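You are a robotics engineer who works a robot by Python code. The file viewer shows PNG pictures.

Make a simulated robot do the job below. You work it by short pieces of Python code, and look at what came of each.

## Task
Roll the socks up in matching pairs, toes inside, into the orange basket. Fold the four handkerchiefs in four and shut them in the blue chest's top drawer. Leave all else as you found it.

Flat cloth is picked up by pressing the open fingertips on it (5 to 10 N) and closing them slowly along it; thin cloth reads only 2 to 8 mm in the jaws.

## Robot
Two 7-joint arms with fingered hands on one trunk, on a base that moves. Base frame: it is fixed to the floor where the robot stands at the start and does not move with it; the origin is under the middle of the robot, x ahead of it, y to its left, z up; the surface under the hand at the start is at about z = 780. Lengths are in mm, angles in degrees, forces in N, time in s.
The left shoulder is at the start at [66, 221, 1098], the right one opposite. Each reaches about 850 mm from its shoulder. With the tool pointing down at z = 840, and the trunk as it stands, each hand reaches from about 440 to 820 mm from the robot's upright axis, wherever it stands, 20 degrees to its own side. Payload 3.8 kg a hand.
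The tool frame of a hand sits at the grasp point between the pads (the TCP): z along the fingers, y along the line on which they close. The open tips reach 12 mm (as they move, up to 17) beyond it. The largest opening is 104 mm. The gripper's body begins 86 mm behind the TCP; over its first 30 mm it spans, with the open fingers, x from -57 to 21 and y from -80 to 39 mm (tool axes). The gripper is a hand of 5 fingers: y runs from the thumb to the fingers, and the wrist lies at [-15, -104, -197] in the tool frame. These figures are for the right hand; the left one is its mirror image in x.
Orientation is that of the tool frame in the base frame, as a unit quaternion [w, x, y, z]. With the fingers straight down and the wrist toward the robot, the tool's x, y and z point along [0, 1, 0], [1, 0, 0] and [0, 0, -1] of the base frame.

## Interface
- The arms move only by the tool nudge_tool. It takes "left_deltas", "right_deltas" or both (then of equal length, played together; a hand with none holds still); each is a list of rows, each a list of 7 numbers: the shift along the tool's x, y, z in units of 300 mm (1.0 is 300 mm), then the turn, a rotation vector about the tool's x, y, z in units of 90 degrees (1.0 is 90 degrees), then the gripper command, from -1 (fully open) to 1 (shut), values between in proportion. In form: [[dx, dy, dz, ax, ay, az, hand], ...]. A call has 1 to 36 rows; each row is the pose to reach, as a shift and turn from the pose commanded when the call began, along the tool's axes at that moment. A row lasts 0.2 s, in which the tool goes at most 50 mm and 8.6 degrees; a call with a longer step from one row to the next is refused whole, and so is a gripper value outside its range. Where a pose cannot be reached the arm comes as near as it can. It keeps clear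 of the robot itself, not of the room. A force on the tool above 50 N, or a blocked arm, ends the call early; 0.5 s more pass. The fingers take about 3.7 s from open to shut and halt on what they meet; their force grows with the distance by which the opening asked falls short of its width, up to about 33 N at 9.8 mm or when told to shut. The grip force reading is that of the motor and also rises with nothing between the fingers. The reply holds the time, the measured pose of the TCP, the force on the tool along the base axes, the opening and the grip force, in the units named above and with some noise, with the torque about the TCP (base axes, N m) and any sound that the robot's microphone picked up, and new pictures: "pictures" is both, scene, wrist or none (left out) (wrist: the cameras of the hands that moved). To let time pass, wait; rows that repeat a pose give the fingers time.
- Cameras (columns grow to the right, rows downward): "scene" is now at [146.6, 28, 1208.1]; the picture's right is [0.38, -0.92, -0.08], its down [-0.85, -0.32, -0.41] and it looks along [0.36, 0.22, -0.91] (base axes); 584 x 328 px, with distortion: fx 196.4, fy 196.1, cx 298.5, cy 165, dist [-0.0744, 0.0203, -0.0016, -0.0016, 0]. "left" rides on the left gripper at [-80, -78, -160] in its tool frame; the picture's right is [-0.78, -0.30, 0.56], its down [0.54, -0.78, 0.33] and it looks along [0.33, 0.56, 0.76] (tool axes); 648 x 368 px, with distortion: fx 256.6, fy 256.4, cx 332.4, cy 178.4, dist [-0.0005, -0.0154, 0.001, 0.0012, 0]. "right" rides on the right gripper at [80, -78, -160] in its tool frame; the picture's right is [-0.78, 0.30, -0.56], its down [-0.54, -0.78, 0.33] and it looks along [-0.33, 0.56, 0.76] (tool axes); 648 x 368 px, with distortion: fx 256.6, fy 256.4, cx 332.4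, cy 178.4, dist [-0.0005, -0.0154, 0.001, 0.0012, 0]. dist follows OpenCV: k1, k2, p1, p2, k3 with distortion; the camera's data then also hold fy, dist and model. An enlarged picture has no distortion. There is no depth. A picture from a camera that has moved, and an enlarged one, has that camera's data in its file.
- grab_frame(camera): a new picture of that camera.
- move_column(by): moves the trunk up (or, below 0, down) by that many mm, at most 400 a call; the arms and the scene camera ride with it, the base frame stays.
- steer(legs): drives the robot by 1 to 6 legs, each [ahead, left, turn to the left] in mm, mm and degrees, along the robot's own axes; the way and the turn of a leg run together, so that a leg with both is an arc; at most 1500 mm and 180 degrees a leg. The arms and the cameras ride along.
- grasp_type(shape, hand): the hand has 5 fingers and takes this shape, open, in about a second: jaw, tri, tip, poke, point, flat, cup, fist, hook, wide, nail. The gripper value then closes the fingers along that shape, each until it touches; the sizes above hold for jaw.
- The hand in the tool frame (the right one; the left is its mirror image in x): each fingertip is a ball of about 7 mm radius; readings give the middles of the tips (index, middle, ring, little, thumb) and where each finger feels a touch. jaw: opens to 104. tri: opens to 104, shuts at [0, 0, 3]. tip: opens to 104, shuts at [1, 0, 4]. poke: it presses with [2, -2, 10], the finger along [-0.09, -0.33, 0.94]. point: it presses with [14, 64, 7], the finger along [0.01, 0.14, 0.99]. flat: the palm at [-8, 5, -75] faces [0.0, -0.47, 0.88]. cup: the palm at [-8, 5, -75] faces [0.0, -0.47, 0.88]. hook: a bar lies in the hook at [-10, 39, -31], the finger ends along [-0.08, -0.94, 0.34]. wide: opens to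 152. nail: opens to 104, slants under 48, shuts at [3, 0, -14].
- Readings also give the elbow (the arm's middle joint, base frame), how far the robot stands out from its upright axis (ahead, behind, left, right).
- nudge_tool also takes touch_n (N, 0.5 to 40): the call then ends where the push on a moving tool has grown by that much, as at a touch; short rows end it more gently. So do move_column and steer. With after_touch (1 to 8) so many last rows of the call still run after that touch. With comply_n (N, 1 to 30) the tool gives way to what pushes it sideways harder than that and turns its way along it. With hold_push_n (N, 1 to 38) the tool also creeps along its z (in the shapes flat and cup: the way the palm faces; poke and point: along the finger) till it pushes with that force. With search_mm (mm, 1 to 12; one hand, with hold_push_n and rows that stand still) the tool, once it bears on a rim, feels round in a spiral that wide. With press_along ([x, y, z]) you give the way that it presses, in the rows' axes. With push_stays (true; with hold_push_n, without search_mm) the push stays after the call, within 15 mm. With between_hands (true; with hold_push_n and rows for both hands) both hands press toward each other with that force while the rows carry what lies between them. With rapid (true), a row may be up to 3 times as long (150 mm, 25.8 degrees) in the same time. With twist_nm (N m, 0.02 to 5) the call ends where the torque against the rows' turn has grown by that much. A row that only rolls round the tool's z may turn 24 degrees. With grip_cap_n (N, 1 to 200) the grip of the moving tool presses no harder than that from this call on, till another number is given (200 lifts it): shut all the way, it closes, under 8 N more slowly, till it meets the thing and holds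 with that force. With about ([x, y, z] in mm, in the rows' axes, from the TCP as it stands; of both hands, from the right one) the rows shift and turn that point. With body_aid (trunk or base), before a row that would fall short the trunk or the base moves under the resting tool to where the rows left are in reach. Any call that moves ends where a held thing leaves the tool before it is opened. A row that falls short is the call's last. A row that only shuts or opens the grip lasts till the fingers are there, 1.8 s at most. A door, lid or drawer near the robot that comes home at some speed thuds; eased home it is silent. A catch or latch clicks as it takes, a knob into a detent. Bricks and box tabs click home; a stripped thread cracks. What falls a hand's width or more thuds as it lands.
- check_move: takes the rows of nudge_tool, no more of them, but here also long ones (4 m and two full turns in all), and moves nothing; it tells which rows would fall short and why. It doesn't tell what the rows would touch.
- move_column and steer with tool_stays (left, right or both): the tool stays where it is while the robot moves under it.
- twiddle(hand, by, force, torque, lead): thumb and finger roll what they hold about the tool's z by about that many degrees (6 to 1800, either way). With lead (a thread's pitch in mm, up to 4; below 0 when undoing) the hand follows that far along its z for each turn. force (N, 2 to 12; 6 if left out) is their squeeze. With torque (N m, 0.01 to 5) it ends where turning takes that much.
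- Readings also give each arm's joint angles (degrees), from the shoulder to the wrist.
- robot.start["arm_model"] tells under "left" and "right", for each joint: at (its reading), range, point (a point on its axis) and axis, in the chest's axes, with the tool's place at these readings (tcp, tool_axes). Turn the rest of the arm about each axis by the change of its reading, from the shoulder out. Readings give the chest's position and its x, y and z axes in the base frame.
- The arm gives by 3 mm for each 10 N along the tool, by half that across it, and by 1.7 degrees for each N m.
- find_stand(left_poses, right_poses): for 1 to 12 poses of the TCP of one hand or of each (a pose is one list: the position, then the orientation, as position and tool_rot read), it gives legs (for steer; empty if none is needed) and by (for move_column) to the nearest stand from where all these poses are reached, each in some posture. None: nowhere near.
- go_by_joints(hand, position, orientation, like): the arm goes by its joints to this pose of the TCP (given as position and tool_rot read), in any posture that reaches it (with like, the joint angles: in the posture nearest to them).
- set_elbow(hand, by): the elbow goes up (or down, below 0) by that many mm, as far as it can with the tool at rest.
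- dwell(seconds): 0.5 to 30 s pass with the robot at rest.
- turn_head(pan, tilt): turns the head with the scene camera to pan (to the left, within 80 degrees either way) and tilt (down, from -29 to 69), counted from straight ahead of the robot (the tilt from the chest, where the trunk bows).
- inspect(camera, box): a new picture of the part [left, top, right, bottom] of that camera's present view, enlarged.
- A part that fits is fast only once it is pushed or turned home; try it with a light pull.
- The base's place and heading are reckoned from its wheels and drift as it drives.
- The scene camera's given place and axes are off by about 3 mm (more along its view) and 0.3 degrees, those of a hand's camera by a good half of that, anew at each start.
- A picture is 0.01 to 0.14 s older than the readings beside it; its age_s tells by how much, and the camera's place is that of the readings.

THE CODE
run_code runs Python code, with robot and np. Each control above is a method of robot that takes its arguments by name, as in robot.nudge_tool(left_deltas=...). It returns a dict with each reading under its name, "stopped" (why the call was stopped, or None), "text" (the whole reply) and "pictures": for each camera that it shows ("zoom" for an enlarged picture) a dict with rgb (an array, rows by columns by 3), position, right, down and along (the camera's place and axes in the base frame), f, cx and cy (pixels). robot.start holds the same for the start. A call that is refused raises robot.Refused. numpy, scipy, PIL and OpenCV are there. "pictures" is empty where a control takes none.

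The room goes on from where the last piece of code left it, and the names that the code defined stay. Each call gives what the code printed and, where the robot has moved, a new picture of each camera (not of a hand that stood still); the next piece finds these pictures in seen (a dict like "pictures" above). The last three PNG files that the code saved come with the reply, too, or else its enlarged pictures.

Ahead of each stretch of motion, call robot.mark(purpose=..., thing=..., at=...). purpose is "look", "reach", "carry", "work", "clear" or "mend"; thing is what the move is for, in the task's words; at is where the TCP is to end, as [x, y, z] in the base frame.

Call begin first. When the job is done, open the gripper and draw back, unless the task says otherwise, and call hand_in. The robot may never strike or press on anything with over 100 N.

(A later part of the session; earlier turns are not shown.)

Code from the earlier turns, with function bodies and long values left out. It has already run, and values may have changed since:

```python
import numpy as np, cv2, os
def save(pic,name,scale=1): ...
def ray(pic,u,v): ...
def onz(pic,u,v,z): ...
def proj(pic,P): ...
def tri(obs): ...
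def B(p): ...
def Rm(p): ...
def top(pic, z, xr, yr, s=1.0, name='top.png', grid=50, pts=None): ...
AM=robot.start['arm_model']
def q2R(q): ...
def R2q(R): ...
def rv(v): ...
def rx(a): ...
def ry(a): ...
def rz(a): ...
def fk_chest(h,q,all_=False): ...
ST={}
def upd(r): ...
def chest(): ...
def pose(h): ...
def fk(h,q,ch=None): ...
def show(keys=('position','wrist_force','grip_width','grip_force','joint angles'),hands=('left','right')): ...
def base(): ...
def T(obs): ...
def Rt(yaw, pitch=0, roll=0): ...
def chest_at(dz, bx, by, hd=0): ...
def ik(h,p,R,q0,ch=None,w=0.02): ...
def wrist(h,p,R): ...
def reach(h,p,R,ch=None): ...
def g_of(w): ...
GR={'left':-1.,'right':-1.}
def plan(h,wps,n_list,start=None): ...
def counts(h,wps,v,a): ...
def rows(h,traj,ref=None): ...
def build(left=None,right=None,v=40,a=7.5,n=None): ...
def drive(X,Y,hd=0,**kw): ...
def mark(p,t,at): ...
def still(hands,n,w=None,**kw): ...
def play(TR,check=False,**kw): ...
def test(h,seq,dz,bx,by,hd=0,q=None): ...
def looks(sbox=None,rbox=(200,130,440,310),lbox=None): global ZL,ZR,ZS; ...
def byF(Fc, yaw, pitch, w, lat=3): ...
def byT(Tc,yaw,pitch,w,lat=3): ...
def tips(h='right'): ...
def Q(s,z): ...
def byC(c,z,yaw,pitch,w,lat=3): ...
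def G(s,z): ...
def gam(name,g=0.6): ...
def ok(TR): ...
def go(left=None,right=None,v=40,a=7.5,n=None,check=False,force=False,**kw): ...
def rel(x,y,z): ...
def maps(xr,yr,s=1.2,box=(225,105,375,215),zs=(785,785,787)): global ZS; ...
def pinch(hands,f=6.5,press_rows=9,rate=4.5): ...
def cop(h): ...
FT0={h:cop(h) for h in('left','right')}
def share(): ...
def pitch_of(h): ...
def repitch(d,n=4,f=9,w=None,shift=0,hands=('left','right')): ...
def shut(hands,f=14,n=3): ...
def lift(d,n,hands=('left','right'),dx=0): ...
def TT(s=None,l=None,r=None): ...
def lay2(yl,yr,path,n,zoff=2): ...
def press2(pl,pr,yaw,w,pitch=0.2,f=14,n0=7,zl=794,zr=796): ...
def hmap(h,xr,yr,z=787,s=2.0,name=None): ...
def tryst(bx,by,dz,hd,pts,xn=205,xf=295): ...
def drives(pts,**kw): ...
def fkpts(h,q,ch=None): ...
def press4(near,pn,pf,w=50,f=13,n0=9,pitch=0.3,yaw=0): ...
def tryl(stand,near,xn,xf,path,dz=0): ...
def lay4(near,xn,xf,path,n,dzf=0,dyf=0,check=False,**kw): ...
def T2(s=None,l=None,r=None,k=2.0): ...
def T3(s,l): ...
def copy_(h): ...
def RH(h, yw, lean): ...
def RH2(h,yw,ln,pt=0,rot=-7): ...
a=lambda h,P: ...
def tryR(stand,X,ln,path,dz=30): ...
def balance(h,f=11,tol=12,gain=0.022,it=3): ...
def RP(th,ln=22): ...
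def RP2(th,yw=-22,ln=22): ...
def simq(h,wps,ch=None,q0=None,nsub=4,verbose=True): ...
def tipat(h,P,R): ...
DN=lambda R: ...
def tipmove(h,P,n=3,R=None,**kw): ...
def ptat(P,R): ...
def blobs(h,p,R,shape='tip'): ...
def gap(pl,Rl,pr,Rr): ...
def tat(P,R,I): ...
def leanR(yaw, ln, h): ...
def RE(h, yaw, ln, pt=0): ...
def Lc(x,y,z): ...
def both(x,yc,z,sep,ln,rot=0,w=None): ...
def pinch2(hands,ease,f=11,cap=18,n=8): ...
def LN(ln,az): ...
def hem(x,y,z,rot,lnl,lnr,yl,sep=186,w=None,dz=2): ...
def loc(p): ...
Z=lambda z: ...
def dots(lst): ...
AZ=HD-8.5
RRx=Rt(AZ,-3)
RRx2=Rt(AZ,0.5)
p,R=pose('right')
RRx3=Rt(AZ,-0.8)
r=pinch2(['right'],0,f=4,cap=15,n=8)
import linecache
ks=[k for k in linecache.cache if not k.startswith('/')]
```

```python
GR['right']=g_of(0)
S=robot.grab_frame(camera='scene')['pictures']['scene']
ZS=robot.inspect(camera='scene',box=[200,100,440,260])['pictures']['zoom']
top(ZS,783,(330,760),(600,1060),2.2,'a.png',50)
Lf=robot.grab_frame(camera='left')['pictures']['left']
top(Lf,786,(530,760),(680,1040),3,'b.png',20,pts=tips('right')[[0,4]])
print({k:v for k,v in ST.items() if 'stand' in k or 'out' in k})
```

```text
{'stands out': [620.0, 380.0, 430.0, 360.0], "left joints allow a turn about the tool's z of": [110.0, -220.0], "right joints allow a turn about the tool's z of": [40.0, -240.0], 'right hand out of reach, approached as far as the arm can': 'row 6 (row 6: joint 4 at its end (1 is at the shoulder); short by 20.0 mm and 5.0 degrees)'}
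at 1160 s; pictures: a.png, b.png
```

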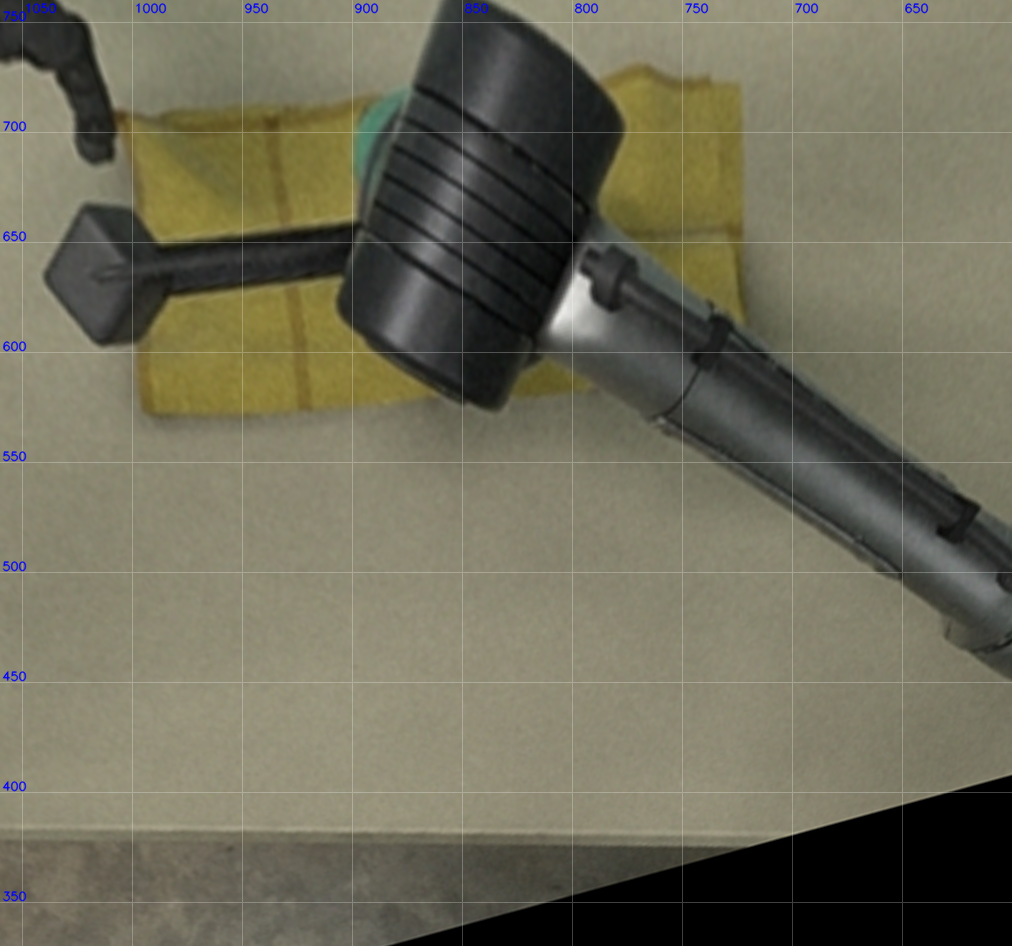

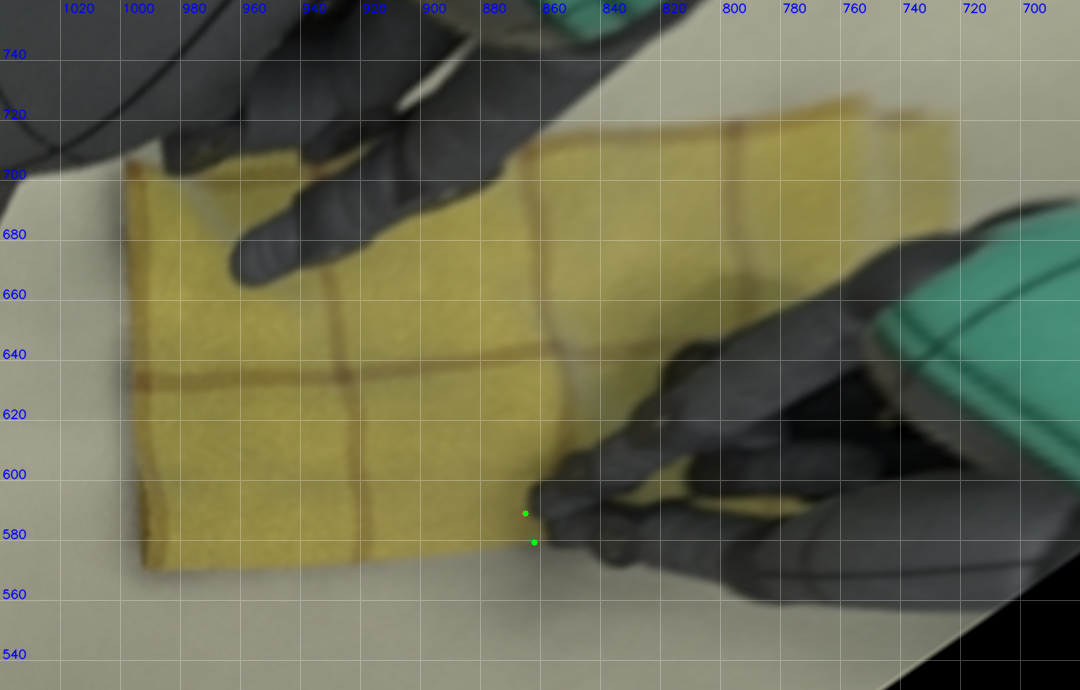

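```python
print(chest()[0], chest_at(30,132.6,779.9,15)[0])
for (bx,by,hd) in [(-75,715,15),(-70,720,10),(-90,700,18)]:
    ch=chest_at(30,bx,by,hd); print('==',bx,by,hd)
    wr=[((652,770,815),Rt(4.3,1)),((652,770,797),Rt(4.3,1)),((610,775,797),Rt(45,1)),((570,785,797),Rt(90,1)),((471,790,797),Rt(90,1))]
    simq('right',wr,ch,q0=ST['right_joint angles'])
    wl=[((420,960,856),pose('left')[1]),((350,860,840),Rt(-20,-30)),((350,790,820),Rt(0,-42)),((383,790,783),Rt(0,-42)),((330,790,930),Rt(0,-10))]
    simq('left',wl,ch,q0=ST['left_joint angles'])
print(gap(np.array([383,790,783.]),Rt(0,-42),np.array([471,790,797.]),Rt(90,1)))
print(AM['left']['range'])
```

```text
[ 145.6  784.  1136.7] [ 150.   784.6 1137.1]
== -75 715 15
right [652. 770. 815.] err 0.0 0.0 q [ 64.   8. -35.  55.  13. -70.  36.] elbow [286. 557. 980.] wrist [ 552.  748. 1014.]
right [652. 770. 797.] err 0.0 0.0 q [ 63.   8. -36.  54.  12. -68.  36.] elbow [283. 559. 976.] wrist [552. 748. 996.]
right [610. 775. 797.] err 0.0 0.0 q [ 58.  16. -34.  64.  41. -65.  -9.] elbow [276. 513. 960.] wrist [549. 693. 996.]
right [570. 785. 797.] err 0.0 0.0 q [ 64.  13. -33.  49.  65. -78. -62.] elbow [292. 534. 986.] wrist [585. 684. 996.]
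right [471. 790. 797.] err 0.0 0.0 q [ 47.  21. -33.  84.  62. -80. -44.] elbow [244. 477. 926.] wrist [486. 689. 996.]
left [420. 960. 856.] err 0.0 0.0 q [ 63.  32. -47.  82.  86. -86. -63.] elbow [ 100. 1134.  995.] wrist [ 413. 1054. 1059.]
left [350. 860. 840.] err 0.0 0.0 q [  1.  25. -25. 132.  17. -45.   3.] elbow [-116. 1050.  860.] wrist [177. 939. 959.]
left [350. 790. 820.] err 0.0 0.0 q [-25. -13. -31. 123. -33. -18.   7.] elbow [-188.  830.  884.] wrist [140. 805. 897.]
left [383. 790. 783.] err 0.0 0.0 q [-18. -16. -26. 113. -33. -14.   8.] elbow [-155.  828.  872.] wrist [173. 805. 860.]
left [330. 790. 930.] err 0.0 0.0 q [  7. -22. -39. 133. -31. -94.   1.] elbow [-32. 824. 866.] wrist [ 193.  805. 1106.]
== -70 720 10
right [652. 770. 815.] err 0.0 0.0 q [ 67.   2. -37.  49.  12. -68.  34.] elbow [278. 567. 993.] wrist [ 552.  748. 1014.]
right [652. 770. 797.] err 0.0 0.0 q [ 66.   1. -37.  46.  12. -65.  35.] elbow [276. 569. 990.] wrist [552. 748. 996.]
right [610. 775. 797.] err 0.0 0.0 q [ 61.   9. -35.  58.  40. -64. -12.] elbow [268. 524. 967.] wrist [549. 693. 996.]
right [570. 785. 797.] err 0.0 0.0 q [ 68.   5. -33.  41.  63. -78. -66.] elbow [ 285.  548. 1000.] wrist [585. 684. 996.]
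right [471. 790. 797.] err 0.0 0.0 q [ 49.  15. -35.  80.  60. -82. -47.] elbow [234. 489. 926.] wrist [486. 689. 996.]
left [420. 960. 856.] err 0.0 0.0 q [ 59.  41. -44.  89.  87. -84. -59.] elbow [ 106. 1153.  994.] wrist [ 413. 1054. 1059.]
left [350. 860. 840.] err 0.0 0.0 q [ -5.  27. -20. 136.  14. -44.   7.] elbow [-114. 1062.  868.] wrist [177. 939. 959.]
left [350. 790. 820.] err 0.0 0.0 q [-29. -15. -28. 126. -37. -16.   8.] elbow [-188.  832.  898.] wrist [140. 805. 897.]
left [383. 790. 783.] err 0.0 0.0 q [-22. -17. -23. 116. -36. -12.  10.] elbow [-154.  830.  882.] wrist [173. 805. 860.]
left [330. 790. 930.] err 0.0 0.0 q [  4. -22. -38. 137. -35. -94.   0.] elbow [-31. 823. 866.] wrist [ 193.  805. 1106.]
== -90 700 18
right [652. 770. 815.] err 0.0 0.0 q [ 65.   9. -34.  52.  13. -69.  36.] elbow [284. 558. 988.] wrist [ 552.  748. 1014.]
right [652. 770. 797.] err 0.0 0.0 q [ 65.   9. -35.  49.  12. -66.  36.] elbow [282. 560. 985.] wrist [552. 748. 996.]
right [610. 775. 797.] err 0.0 0.0 q [ 59.  17. -33.  61.  41. -64. -10.] elbow [275. 513. 965.] wrist [549. 693. 996.]
right [570. 785. 797.] err 0.0 0.0 q [ 66.  13. -31.  45.  64. -77. -63.] elbow [290. 537. 993.] wrist [585. 684. 996.]
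right [471. 790. 797.] err 0.0 0.0 q [ 48.  22. -31.  82.  62. -80. -44.] elbow [244. 477. 929.] wrist [486. 689. 996.]
left [420. 960. 856.] err 0.0 0.0 q [ 68.  26. -49.  72.  85. -87. -68.] elbow [  93. 1105. 1004.] wrist [ 413. 1054. 1059.]
left [350. 860. 840.] err 0.0 0.0 q [  7.  24. -26. 127.  22. -46.  -0.] elbow [-121. 1035.  858.] wrist [177. 939. 959.]
left [350. 790. 820.] err 0.0 0.0 q [-19. -11. -30. 121. -27. -21.   4.] elbow [-187.  825.  869.] wrist [140. 805. 897.]
left [383. 790. 783.] err 0.0 0.0 q [-13. -14. -27. 110. -27. -16.   5.] elbow [-155.  824.  861.] wrist [173. 805. 860.]
left [330. 790. 930.] err 0.0 0.0 q [ 11. -22. -37. 129. -26. -94.   0.] elbow [-34. 818. 868.] wrist [ 193.  805. 1106.]
[(np.float64(48.0), 10, 6), (np.float64(49.0), 10, 8), (np.float64(53.0), 10, 9), (np.float64(59.0), 9, 8)]
[[-66.0, 170.0], [-23.0, 147.0], [-147.0, 147.0], [2.0, 144.0], [-164.0, 164.0], [-115.0, 115.0], [-172.0, 172.0]]
at 1160 s; pictures: none, as the robot has not moved
```

```python
for (bx,by,hd),Yf,ln in [((-80,690,18),860,0),((-80,690,18),860,12),((-70,670,20),850,8)]:
    ch=chest_at(30,bx,by,hd); print('==',bx,by,hd,Yf,ln)
    wr=[((652,770,815),Rt(4.3,1)),((652,770,797),Rt(4.3,1)),((600,810,797),Rt(45,1)),((550,Yf-10,797),Rt(90,1)),((471,Yf,797),Rt(90,1))]
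    simq('right',wr,ch,q0=ST['right_joint angles'])
    Rp=Rt(0,-40,-ln)
    print('tool z',Rp[:,2].round(2),'y',Rp[:,1].round(2))
    wl=[((420,960,856),pose('left')[1]),((350,900,860),Rt(-20,-30)),((350,Yf,820),Rp),((383,Yf,783),Rp),((350,Yf,930),Rt(0,-10,-ln))]
    simq('left',wl,ch,q0=ST['left_joint angles'])
```

```text
== -80 690 18 860 0
right [652. 770. 815.] err 0.0 0.0 q [ 64.   9. -35.  54.  12. -70.  38.] elbow [291. 550. 983.] wrist [ 552.  748. 1014.]
right [652. 770. 797.] err 0.0 0.0 q [ 64.   8. -35.  52.  11. -68.  38.] elbow [288. 551. 980.] wrist [552. 748. 996.]
right [600. 810. 797.] err 0.0 0.0 q [ 59.  13. -35.  61.  37. -64.  -4.] elbow [282. 525. 963.] wrist [539. 728. 996.]
right [550. 850. 797.] err 0.0 0.0 q [ 67.   6. -34.  45.  61. -74. -56.] elbow [293. 563. 993.] wrist [565. 749. 996.]
right [471. 860. 797.] err 0.0 0.0 q [ 53.  12. -37.  74.  57. -77. -40.] elbow [263. 524. 939.] wrist [486. 759. 996.]
tool z [ 0.6  0.  -0.8] y [0.8 0.  0.6]
left [420. 960. 856.] err 0.0 0.0 q [ 67.  28. -48.  74.  86. -88. -68.] elbow [  93. 1104. 1002.] wrist [ 413. 1054. 1059.]
left [350. 900. 860.] err 0.0 0.0 q [  7.  33. -19. 130.  34. -45.  -1.] elbow [-124. 1066.  879.] wrist [177. 979. 979.]
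left [350. 860. 820.] err 0.0 0.0 q [-15.   1. -22. 127. -10. -27.   2.] elbow [-182.  885.  853.] wrist [143. 875. 904.]
left [383. 860. 783.] err 0.0 0.0 q [ -9.  -1. -21. 116. -10. -22.   3.] elbow [-152.  885.  845.] wrist [176. 875. 867.]
left [350. 860. 930.] err 0.0 0.0 q [ 18. -15. -23. 131. -12. -97.  -4.] elbow [ -3. 856. 859.] wrist [ 213.  875. 1106.]
== -80 690 18 860 12
right [652. 770. 815.] err 0.0 0.0 q [ 64.   9. -35.  54.  12. -70.  38.] elbow [291. 550. 983.] wrist [ 552.  748. 1014.]
right [652. 770. 797.] err 0.0 0.0 q [ 64.   8. -35.  52.  11. -68.  38.] elbow [288. 551. 980.] wrist [552. 748. 996.]
right [600. 810. 797.] err 0.0 0.0 q [ 59.  13. -35.  61.  37. -64.  -4.] elbow [282. 525. 963.] wrist [539. 728. 996.]
right [550. 850. 797.] err 0.0 0.0 q [ 67.   6. -34.  45.  61. -74. -56.] elbow [293. 563. 993.] wrist [565. 749. 996.]
right [471. 860. 797.] err 0.0 0.0 q [ 53.  12. -37.  74.  57. -77. -40.] elbow [263. 524. 939.] wrist [486. 759. 996.]
tool z [ 0.6 -0.2 -0.8] y [0.8 0.  0.6]
left [420. 960. 856.] err 0.0 0.0 q [ 67.  28. -48.  74.  86. -88. -68.] elbow [  93. 1104. 1002.] wrist [ 413. 1054. 1059.]
left [350. 900. 860.] err 0.0 0.0 q [  7.  33. -19. 130.  34. -45.  -1.] elbow [-124. 1066.  879.] wrist [177. 979. 979.]
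left [350. 860. 820.] err 0.0 0.0 q [-10.  13. -20. 126.  13. -26.   2.] elbow [-176.  949.  851.] wrist [148. 916. 898.]
left [383. 860. 783.] err 0.0 0.0 q [ -4.  12. -22. 115.  14. -21.   1.] elbow [-146.  952.  844.] wrist [181. 916. 861.]
left [350. 860. 930.] err 0.0 0.0 q [ 23.   1. -20. 132.  13. -95.  13.] elbow [ -3. 943. 853.] wrist [ 214.  916. 1099.]
== -70 670 20 850 8
right [652. 770. 815.] err 0.0 0.0 q [ 63.  10. -35.  58.  11. -73.  40.] elbow [303. 536. 976.] wrist [ 552.  748. 1014.]
right [652. 770. 797.] err 0.0 0.0 q [ 62.   9. -35.  56.  10. -70.  41.] elbow [300. 537. 972.] wrist [552. 748. 996.]
right [600. 810. 797.] err 0.0 0.0 q [ 58.  14. -36.  65.  36. -65.  -0.] elbow [295. 510. 958.] wrist [539. 728. 996.]
right [550. 840. 797.] err 0.0 0.0 q [ 64.   9. -35.  52.  61. -74. -52.] elbow [305. 538. 980.] wrist [565. 739. 996.]
right [471. 850. 797.] err 0.0 0.0 q [ 52.  14. -38.  77.  57. -76. -37.] elbow [277. 502. 935.] wrist [486. 749. 996.]
tool z [ 0.6 -0.1 -0.8] y [0.8 0.  0.6]
left [420. 960. 856.] err 0.0 0.0 q [ 67.  28. -48.  73.  87. -89. -70.] elbow [  90. 1089. 1004.] wrist [ 413. 1054. 1059.]
left [350. 900. 860.] err 0.0 0.0 q [  7.  35. -18. 129.  39. -44.  -4.] elbow [-129. 1054.  886.] wrist [177. 979. 979.]
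left [350. 850. 820.] err 0.0 0.0 q [-12.  10. -20. 127.   9. -27.  -1.] elbow [-179.  909.  851.] wrist [146. 892. 901.]
left [383. 850. 783.] err 0.0 0.0 q [ -6.   9. -22. 116.  10. -22.  -2.] elbow [-149.  911.  843.] wrist [179. 892. 864.]
left [350. 850. 930.] err 0.0 0.0 q [ 21.  -4. -21. 132.   6. -97.   7.] elbow [ -0. 899. 852.] wrist [ 214.  892. 1102.]
at 1160 s; pictures: none, as the robot has not moved
```

```python
AZ=4.3; ex=rz(AZ)@np.array([1,0,0.]); ey=rz(AZ)@np.array([0,1,0.])
RD=Rt(AZ,1)
p,R=pose('right')
mark('reach','yellow handkerchief: right half, to slide it to the table edge',(650,770,797))
r=go(right=[(p+Z(16),R,8),((615,820,822),RD,36),((650,772,816),RD,64)],n=[2,4,4]); print(r['stopped'])
r=drives([(-80,690,18)],tool_stays='right'); print(r['stopped']); show()
ZR=robot.grab_frame(camera='right')['pictures']['right']
ZS=robot.inspect(camera='scene',box=[230,60,420,220])['pictures']['zoom']; save(ZS,'s.png',1.5)
top(ZR,786,(530,760),(680,1040),3,'b.png',20,pts=tips('right')[[0,4]])
```

```text
>> ['stops so far: 1']
None
None
t 1167.6 stopped None base [-72.8 693.9  18.2] chest [ -58.8  695.7 1136.7] tilt 9.2 travel [-210.0, 246.0]
left [413.1 963.4 853.3] z [0.04, 0.06, -1.0] y [0.17, -0.98, -0.05] F [ 0.3 -0.4  0.6] w 60.0 gf 0.0 q [64.2, 31.1, -47.8, 78.9, 85.6, -86.0, -64.2]
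right [657.6 770.8 813.9] z [-0.02, -0.0, -1.0] y [1.0, 0.07, -0.02] F [-0.3  0.4  0.8] w 63.0 gf 0.0 q [63.6, 7.5, -32.5, 53.4, 9.6, -70.4, 36.6]
at 1168 s; pictures: scene, right, left, s.png, b.png
```

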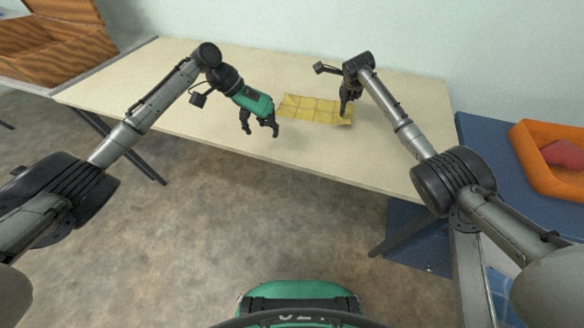

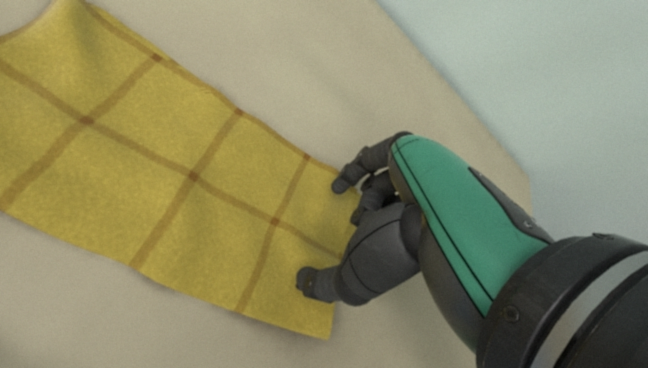

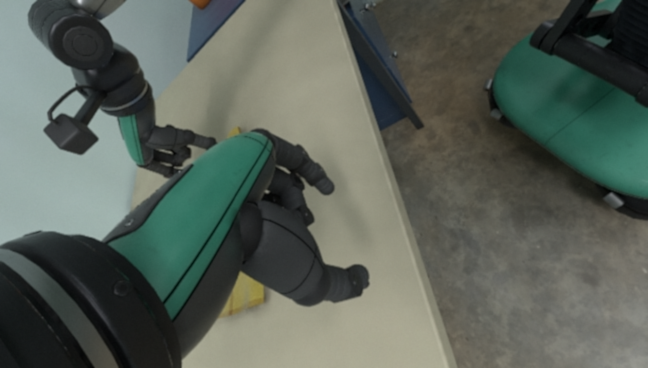

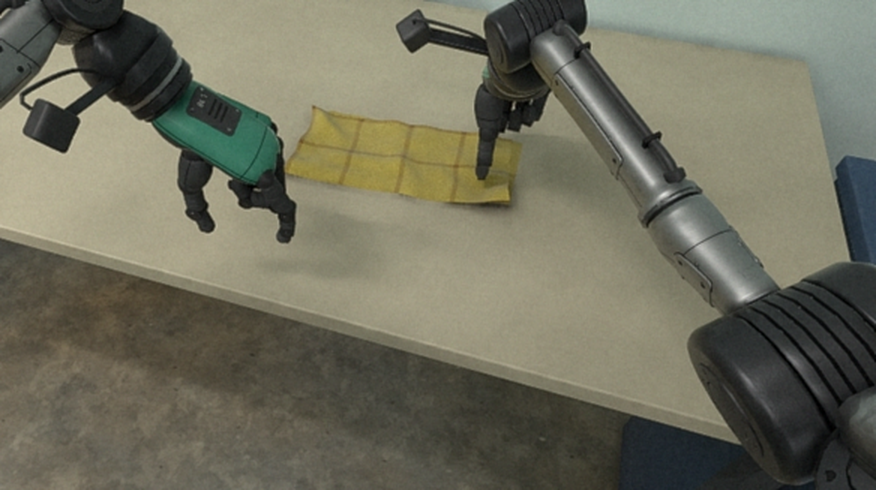

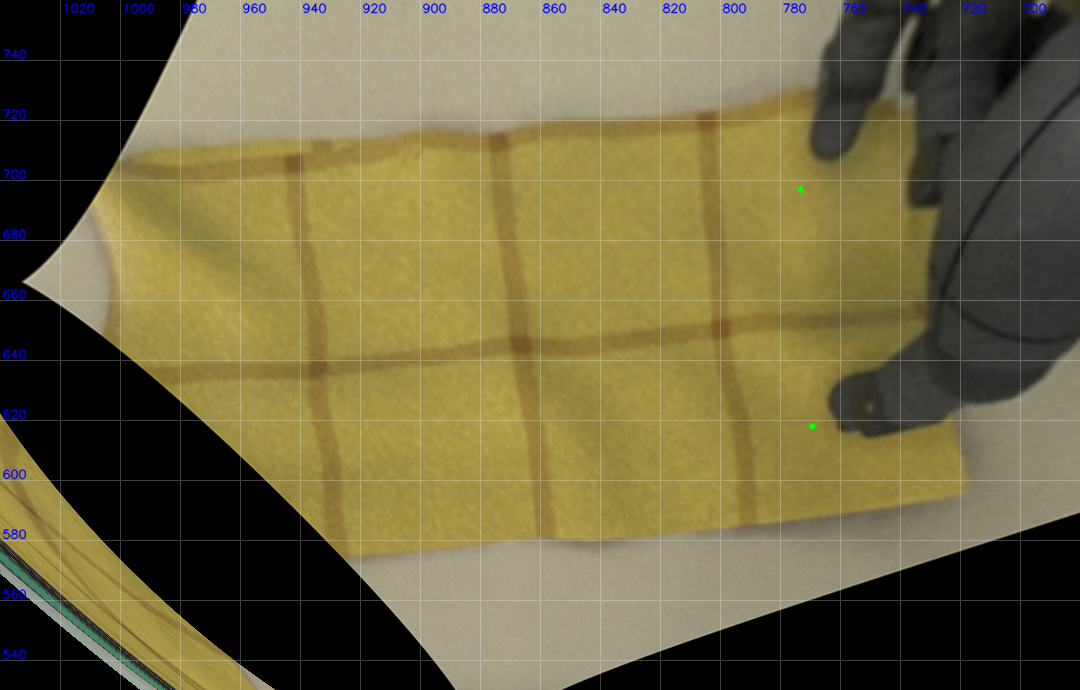

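```python
Lf=robot.grab_frame(camera='left')['pictures']['left']
top(ZS,783,(330,760),(600,1060),2.2,'a.png',50)
top(Lf,782,(320,480),(700,1040),3,'b.png',20)
RLp=Rt(0,-40,-12)
wr=[((605,812,797),Rt(40,1)),((555,850,797),Rt(80,1)),((495,860,797),Rt(88,1)),((478,860,797),Rt(88,1))]
wl=[((370,970,868),Rt(-55,-8,-6)),((335,940,868),Rt(-22,-25,-10)),((325,885,855),RLp),((325,865,850),RLp)]
print([gap(np.array(a_[0],float),a_[1],np.array(b_[0],float),b_[1])[0] for a_,b_ in zip(wl,wr)])
q=simq('left',wl)
```

```text
[(np.float64(110.0), 10, 0), (np.float64(126.0), 10, 0), (np.float64(83.0), 10, 0), (np.float64(63.0), 10, 0)]
left [370. 970. 868.] err 0.0 0.0 q [ 50.  44. -38.  96.  91. -74. -40.] elbow [   6. 1149.  978.] wrist [ 324. 1097. 1046.]
left [335. 940. 868.] err 0.0 0.0 q [ 16.  56. -22. 125.  67. -37.  -3.] elbow [-119. 1157.  963.] wrist [ 191. 1051.  998.]
left [325. 885. 855.] err 0.0 0.0 q [-13.  21. -16. 136.  14. -29.   9.] elbow [-196.  987.  866.] wrist [123. 941. 933.]
left [325. 865. 850.] err 0.0 0.0 q [-14.  18. -19. 135.  10. -29.   8.] elbow [-196.  967.  861.] wrist [123. 921. 928.]
at 1168 s; pictures: a.png, b.png
```

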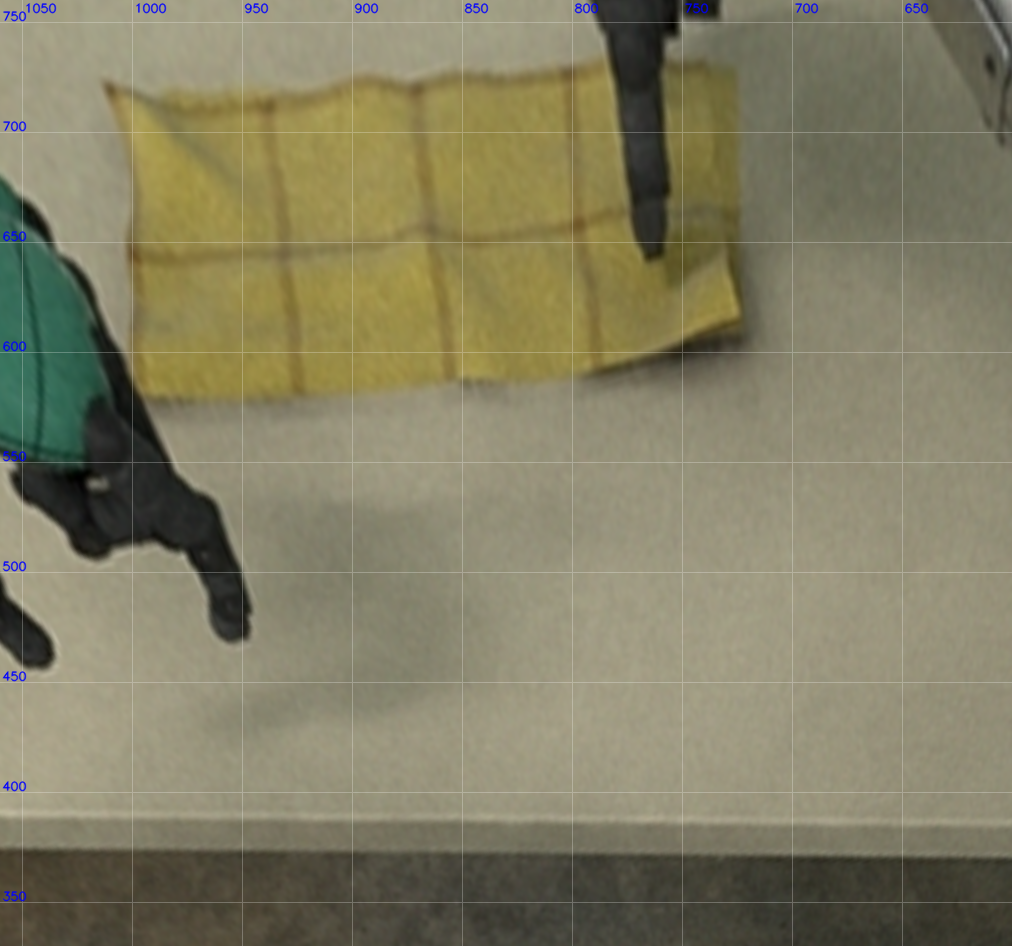

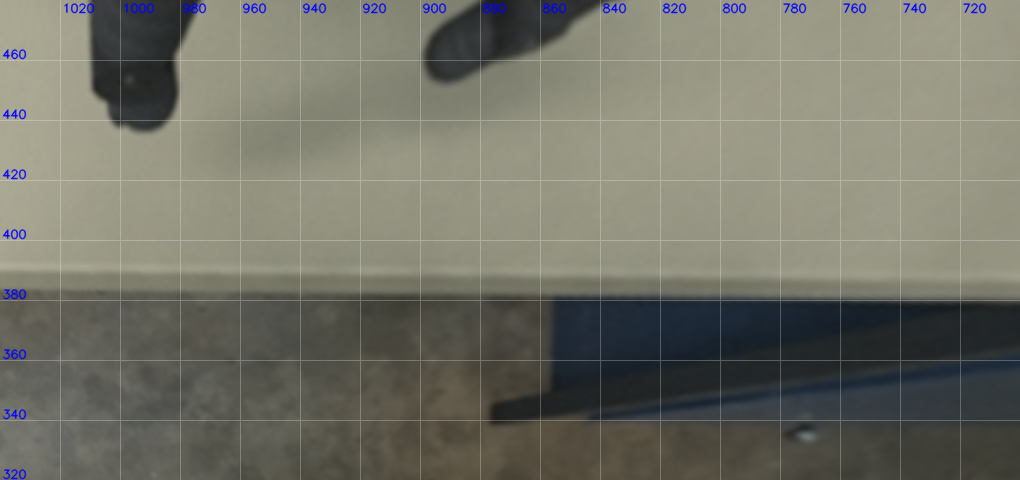

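```python
FT0['right']=cop('right')
p,R=pose('right')
r=go(right=[((657,771,797),RD,None)],n=[3]); print(r['stopped'],np.round(copy_('right'),1))
r=still(['right'],3,hold_push_n=11,press_along=DN(RD)); print(r['stopped'],np.round(copy_('right'),1),tips('right')[[0,4]].round(1),ST['right_grip_width'])
```

```text
>> ['stops so far: 1']
None [ 2.5 21. ]
  >> ['stops so far: 1']
None [ 7.7 37.9] [[696.6 773.4 793.4]
 [617.6 769.5 794.8]] 62.4
at 1169 s; pictures: scene, right
```

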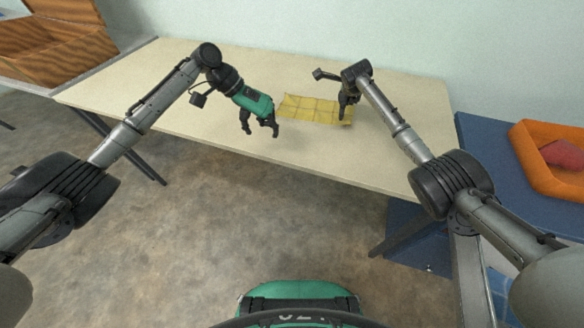

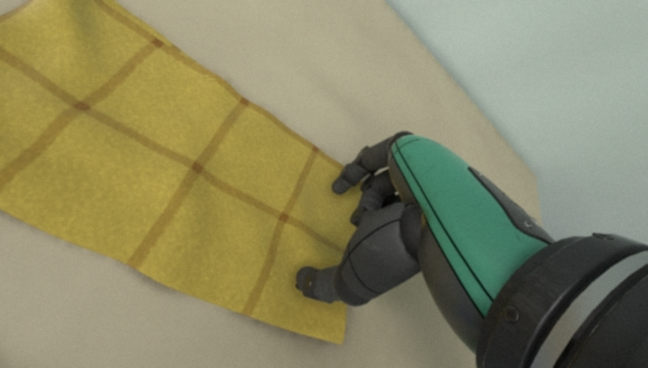

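```python
p,R=pose('right')
r=go(right=[(p,Rt(AZ,-0.5),None)],n=[3],hold_push_n=11,press_along=DN(RD)); print(r['stopped'],np.round(copy_('right'),1),tips('right')[[0,4]].round(1),ST['right_grip_width'])
print([l for l in r['text'].split('\n') if 'touch' in l])
```

```text
>> ['stops so far: 1']
None [10.1 27.3] [[696.3 774.1 793.8]
 [617.7 769.4 794.2]] 65.2
[]
at 1170 s; pictures: scene
```

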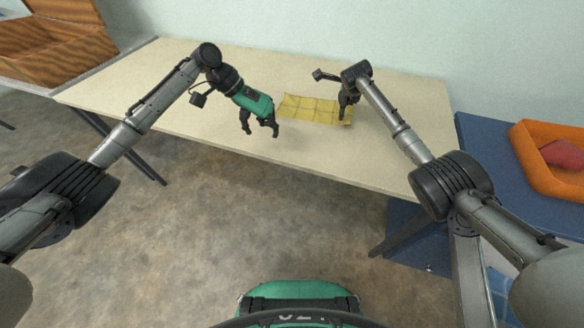

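```python
p,R=pose('right'); z=p[2]
mark('carry','yellow handkerchief: slide it half over the table edge',(495,865,797))
wr=[(p,Rt(AZ,-1.3),None),((610,812,z),Rt(42,-1.3),None)]
wl=[((410,965,858),pose('left')[1],56),((365,970,868),Rt(-52,-10,-6),44)]
r=go(left=wl,right=wr,n=[2,7],hold_push_n=11) if False else None
# the left hand is in the air, so it moves by plain rows first together with the balance step
r=go(right=wr,n=[2,7],hold_push_n=11,press_along=DN(RD))
print(r['stopped'],np.round(copy_('right'),1),tips('right')[[0,4]].round(1),ST['right_grip_width'])
```

```text
>> ['stops so far: 1']
None [ 10.  -42.8] [[640.3 838.  793.9]
 [580.9 783.6 794. ]] 66.1
at 1172 s; pictures: scene, right
```

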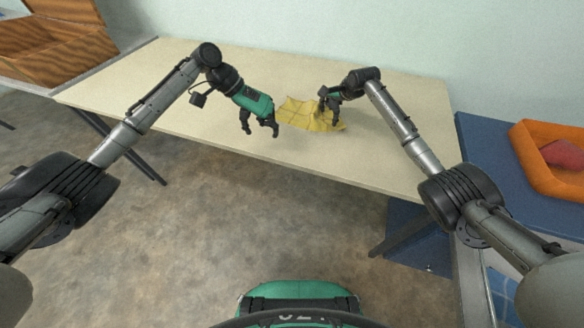

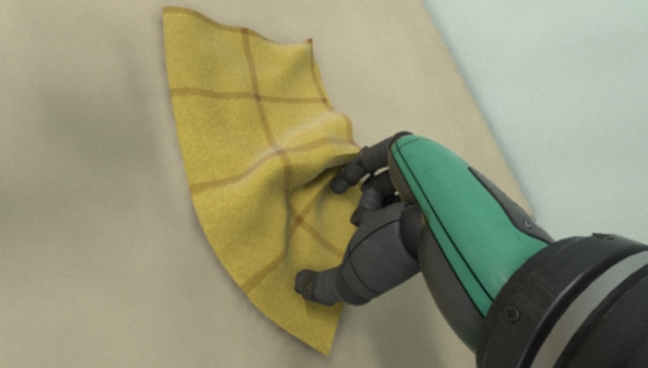

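```python
ZR=robot.inspect(camera='right',box=[120,0,420,368])['pictures']['zoom']; save(ZR,'r.png',2)
ZS=robot.inspect(camera='scene',box=[260,75,360,145])['pictures']['zoom']; save(ZS,'s.png',2)
top(ZR,786,(510,760),(700,1040),3,'b.png',20,pts=tips('right')[[0,4]])
```

```text
at 1173 s; pictures: r.png, s.png, b.png
```

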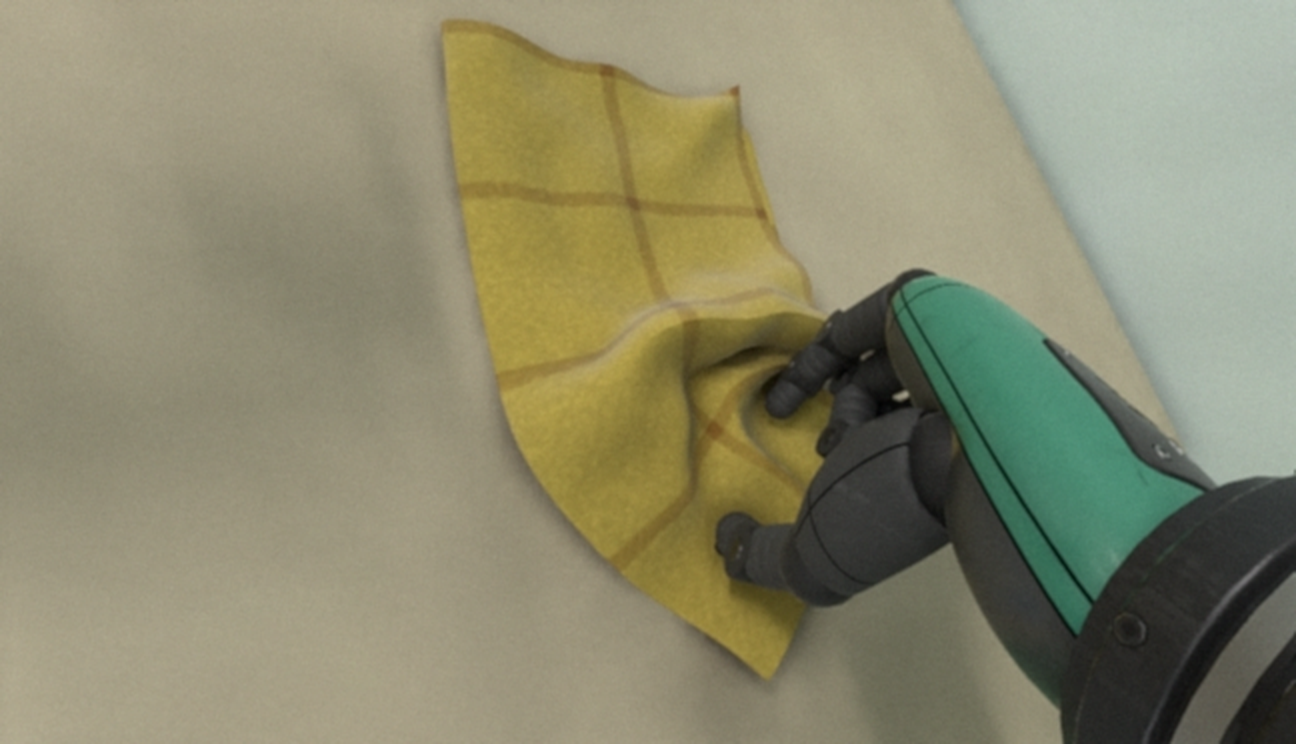

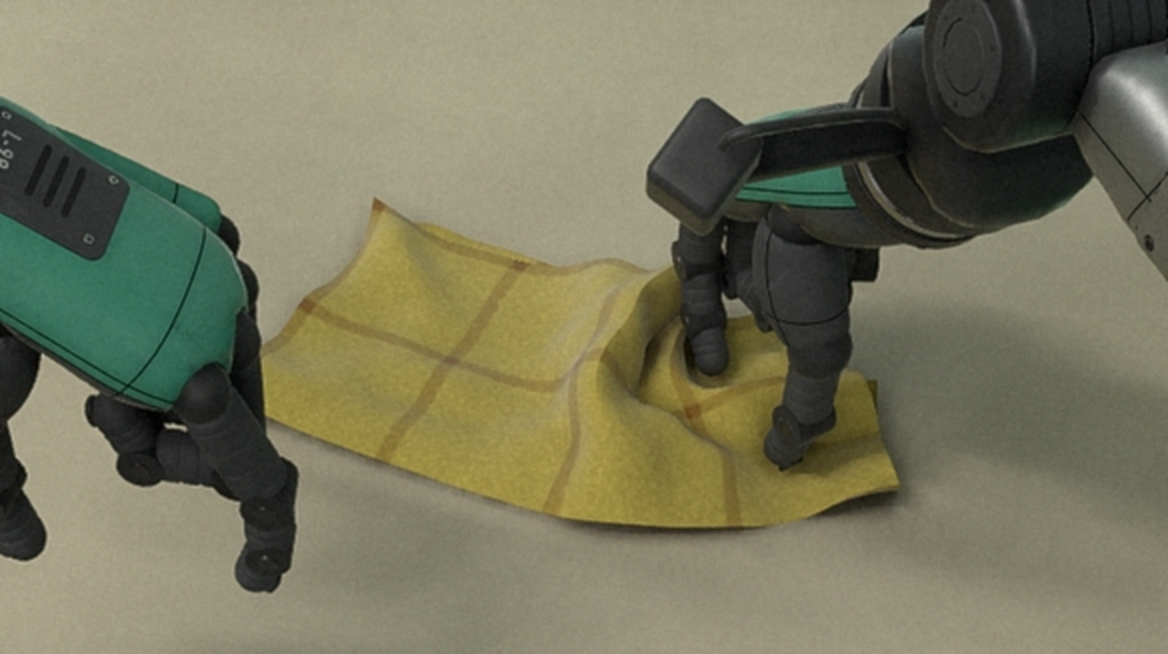

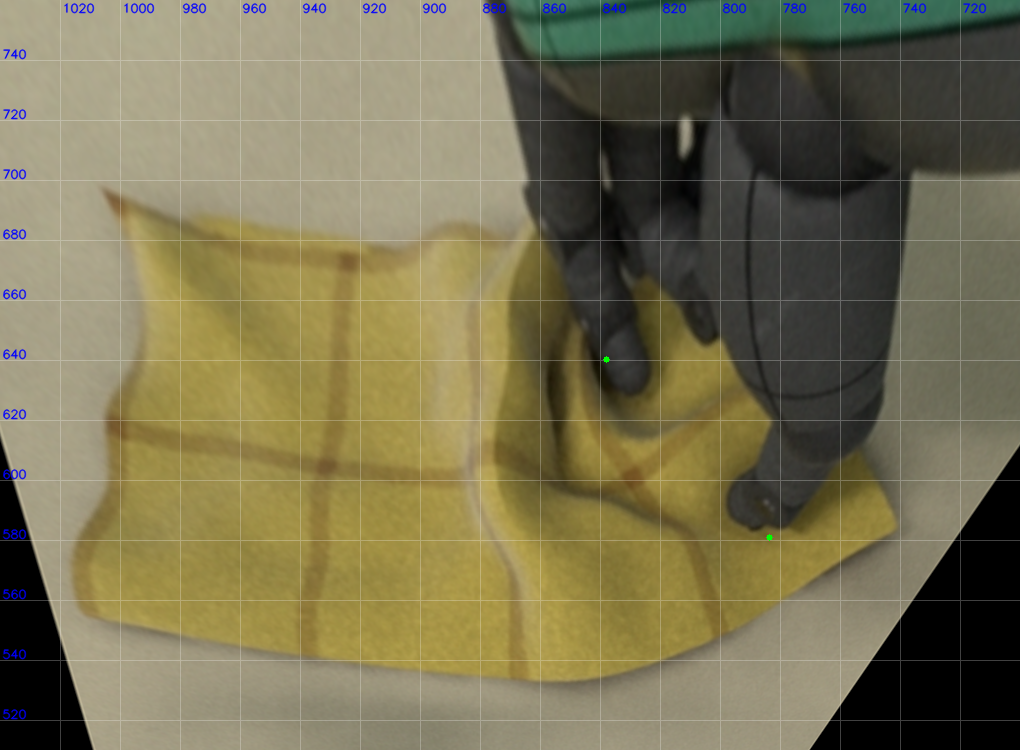

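```python
for nm,s_,r_ in [('cross2',(590,357),(680,311)),('cross1',(449,361),(632,203)),('cross3',(690,413),(714,430)),('fold2',(553,511),(502,380)),('fold3',(733,525),(616,566)),('fold1',(383,457),(462,191)),('hem1',(519,265),(763,213)),('cornerFR',(899,489),(771,681)),('cornerHL',(376,202),(737,89)),('endmid',(308,304),(607,70))]:
    print(nm,T2(s=s_,r=r_))
ZS2=robot.inspect(camera='scene',box=[300,90,340,130])['pictures']['zoom']; save(ZS2,'s2.png',2)
ZR2=robot.inspect(camera='right',box=[240,110,380,260])['pictures']['zoom']; save(ZR2,'r2.png',2)
print(ZS2['rgb'].shape, ZR2['rgb'].shape)
```

```text
cross2 ([582.0, 863.0, 824.0], [2.4, 2.4])
cross1 ([597.0, 923.0, 795.0], [1.8, 1.8])
cross3 ([597.0, 826.0, 793.0], [2.1, 2.1])
fold2 ([534.0, 863.0, 790.0], [3.1, 3.1])
fold3 ([550.0, 797.0, 786.0], [1.9, 1.9])
fold1 ([540.0, 930.0, 793.0], [1.9, 1.9])
hem1 ([656.0, 912.0, 802.0], [2.0, 2.0])
cornerFR ([584.0, 741.0, 790.0], [0.8, 0.8])
cornerHL ([668.0, 978.0, 808.0], [1.0, 1.0])
endmid ([608.0, 985.0, 799.0], [1.2, 1.2])
(327, 584, 3) (372, 648, 3)
at 1173 s; pictures: s2.png, r2.png
```

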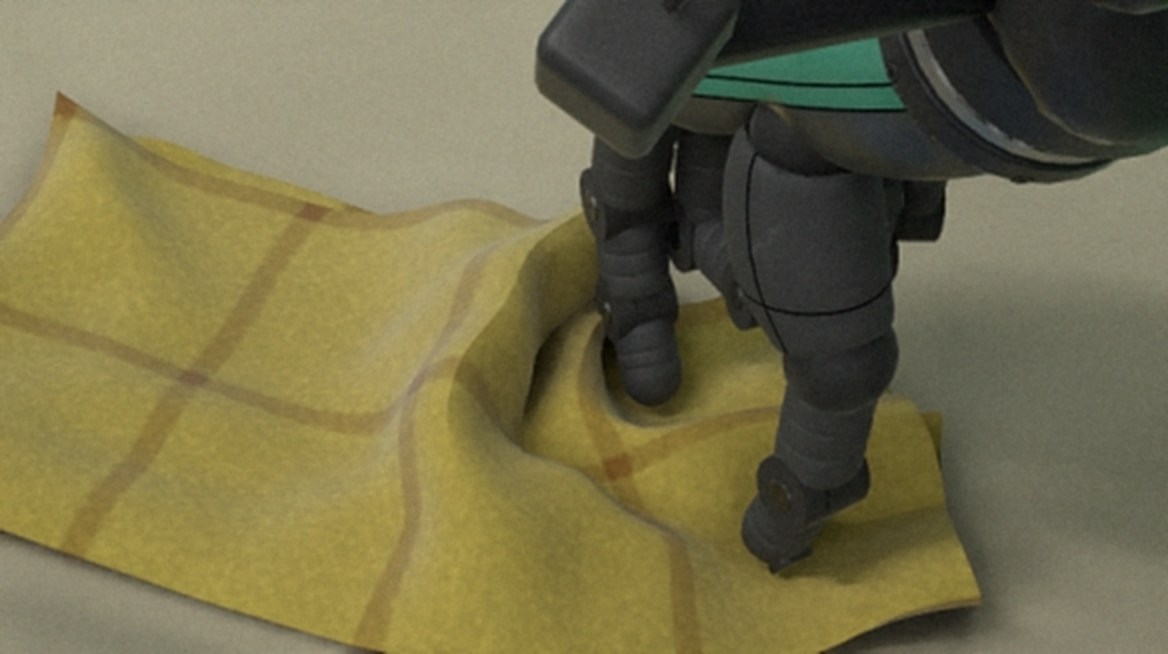

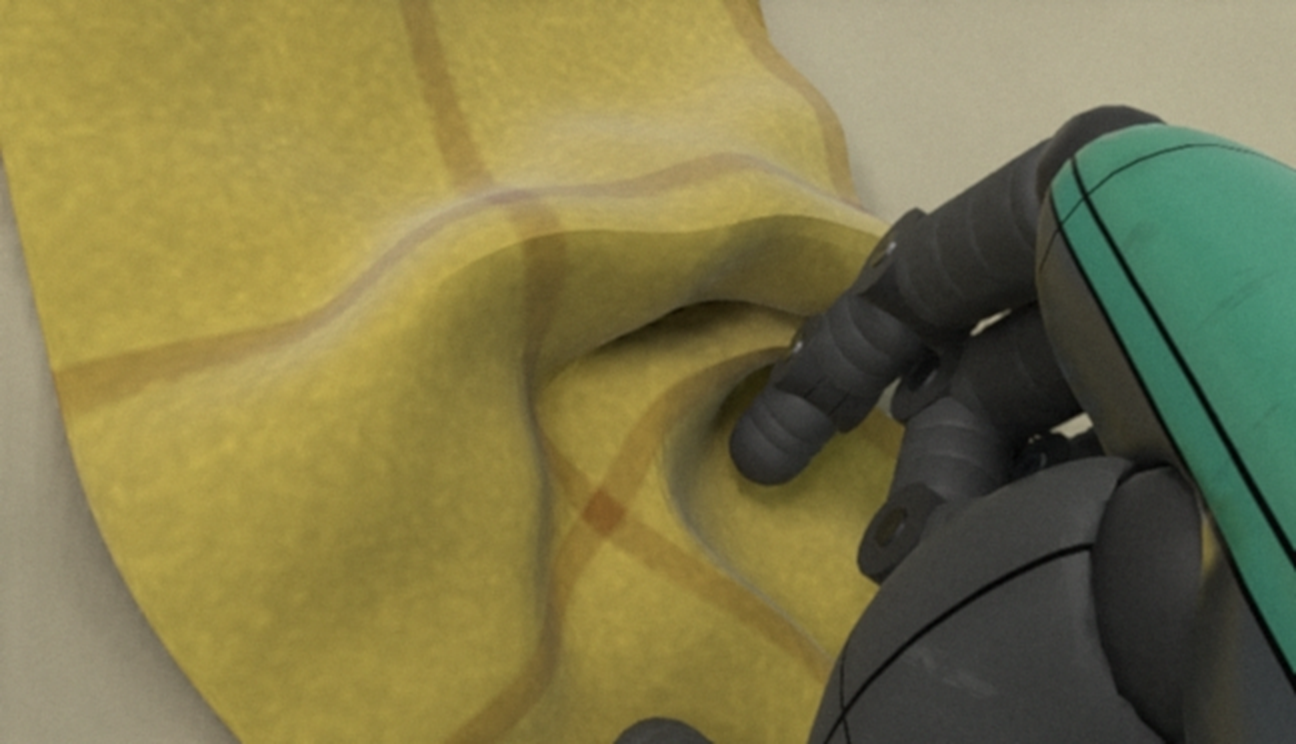

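```python
p,R=pose('right')
mark('clear','yellow handkerchief',(500,680,890))
r=go(right=[(p+np.array([2,-6,25]),R,None),((590,770,865),Rt(35,0),60),((490,680,895),Rt(22,0),50)],n=[3,2,4]); print(r['stopped'])
mark('reach','yellow handkerchief: the ridge on its centre line',(592,872,797))
r=drives([(45,735,12)]); print(r['stopped']); show()
ZS=robot.inspect(camera='scene',box=[250,90,370,175])['pictures']['zoom']; save(ZS,'s.png',2)
ZR=robot.inspect(camera='right',box=[100,0,380,200])['pictures']['zoom']; save(ZR,'r.png',2)
ZL=robot.inspect(camera='left',box=[200,0,480,200])['pictures']['zoom']; save(ZL,'l.png',2)
```

```text
>> ['stops so far: 1']
None
None
t 1177.4 stopped None base [ 45.9 730.9  11.7] chest [  56.4  733.3 1136.7] tilt 9.1 travel [-210.0, 246.0]
left [555.6 947.3 854.2] z [0.05, 0.05, -1.0] y [0.06, -1.0, -0.05] F [-0.4 -0.6  0.9] w 60.0 gf 0.0 q [64.2, 31.1, -47.8, 78.9, 85.6, -86.1, -64.2]
right [598.9 657.2 889.2] z [-0.01, 0.01, -1.0] y [0.96, 0.27, -0.0] F [0.  0.4 0.7] w 51.3 gf 0.0 q [36.1, 31.8, -21.2, 116.8, 27.2, -92.7, 28.3]
at 1177 s; pictures: scene, right, left, s.png, r.png, l.png
```

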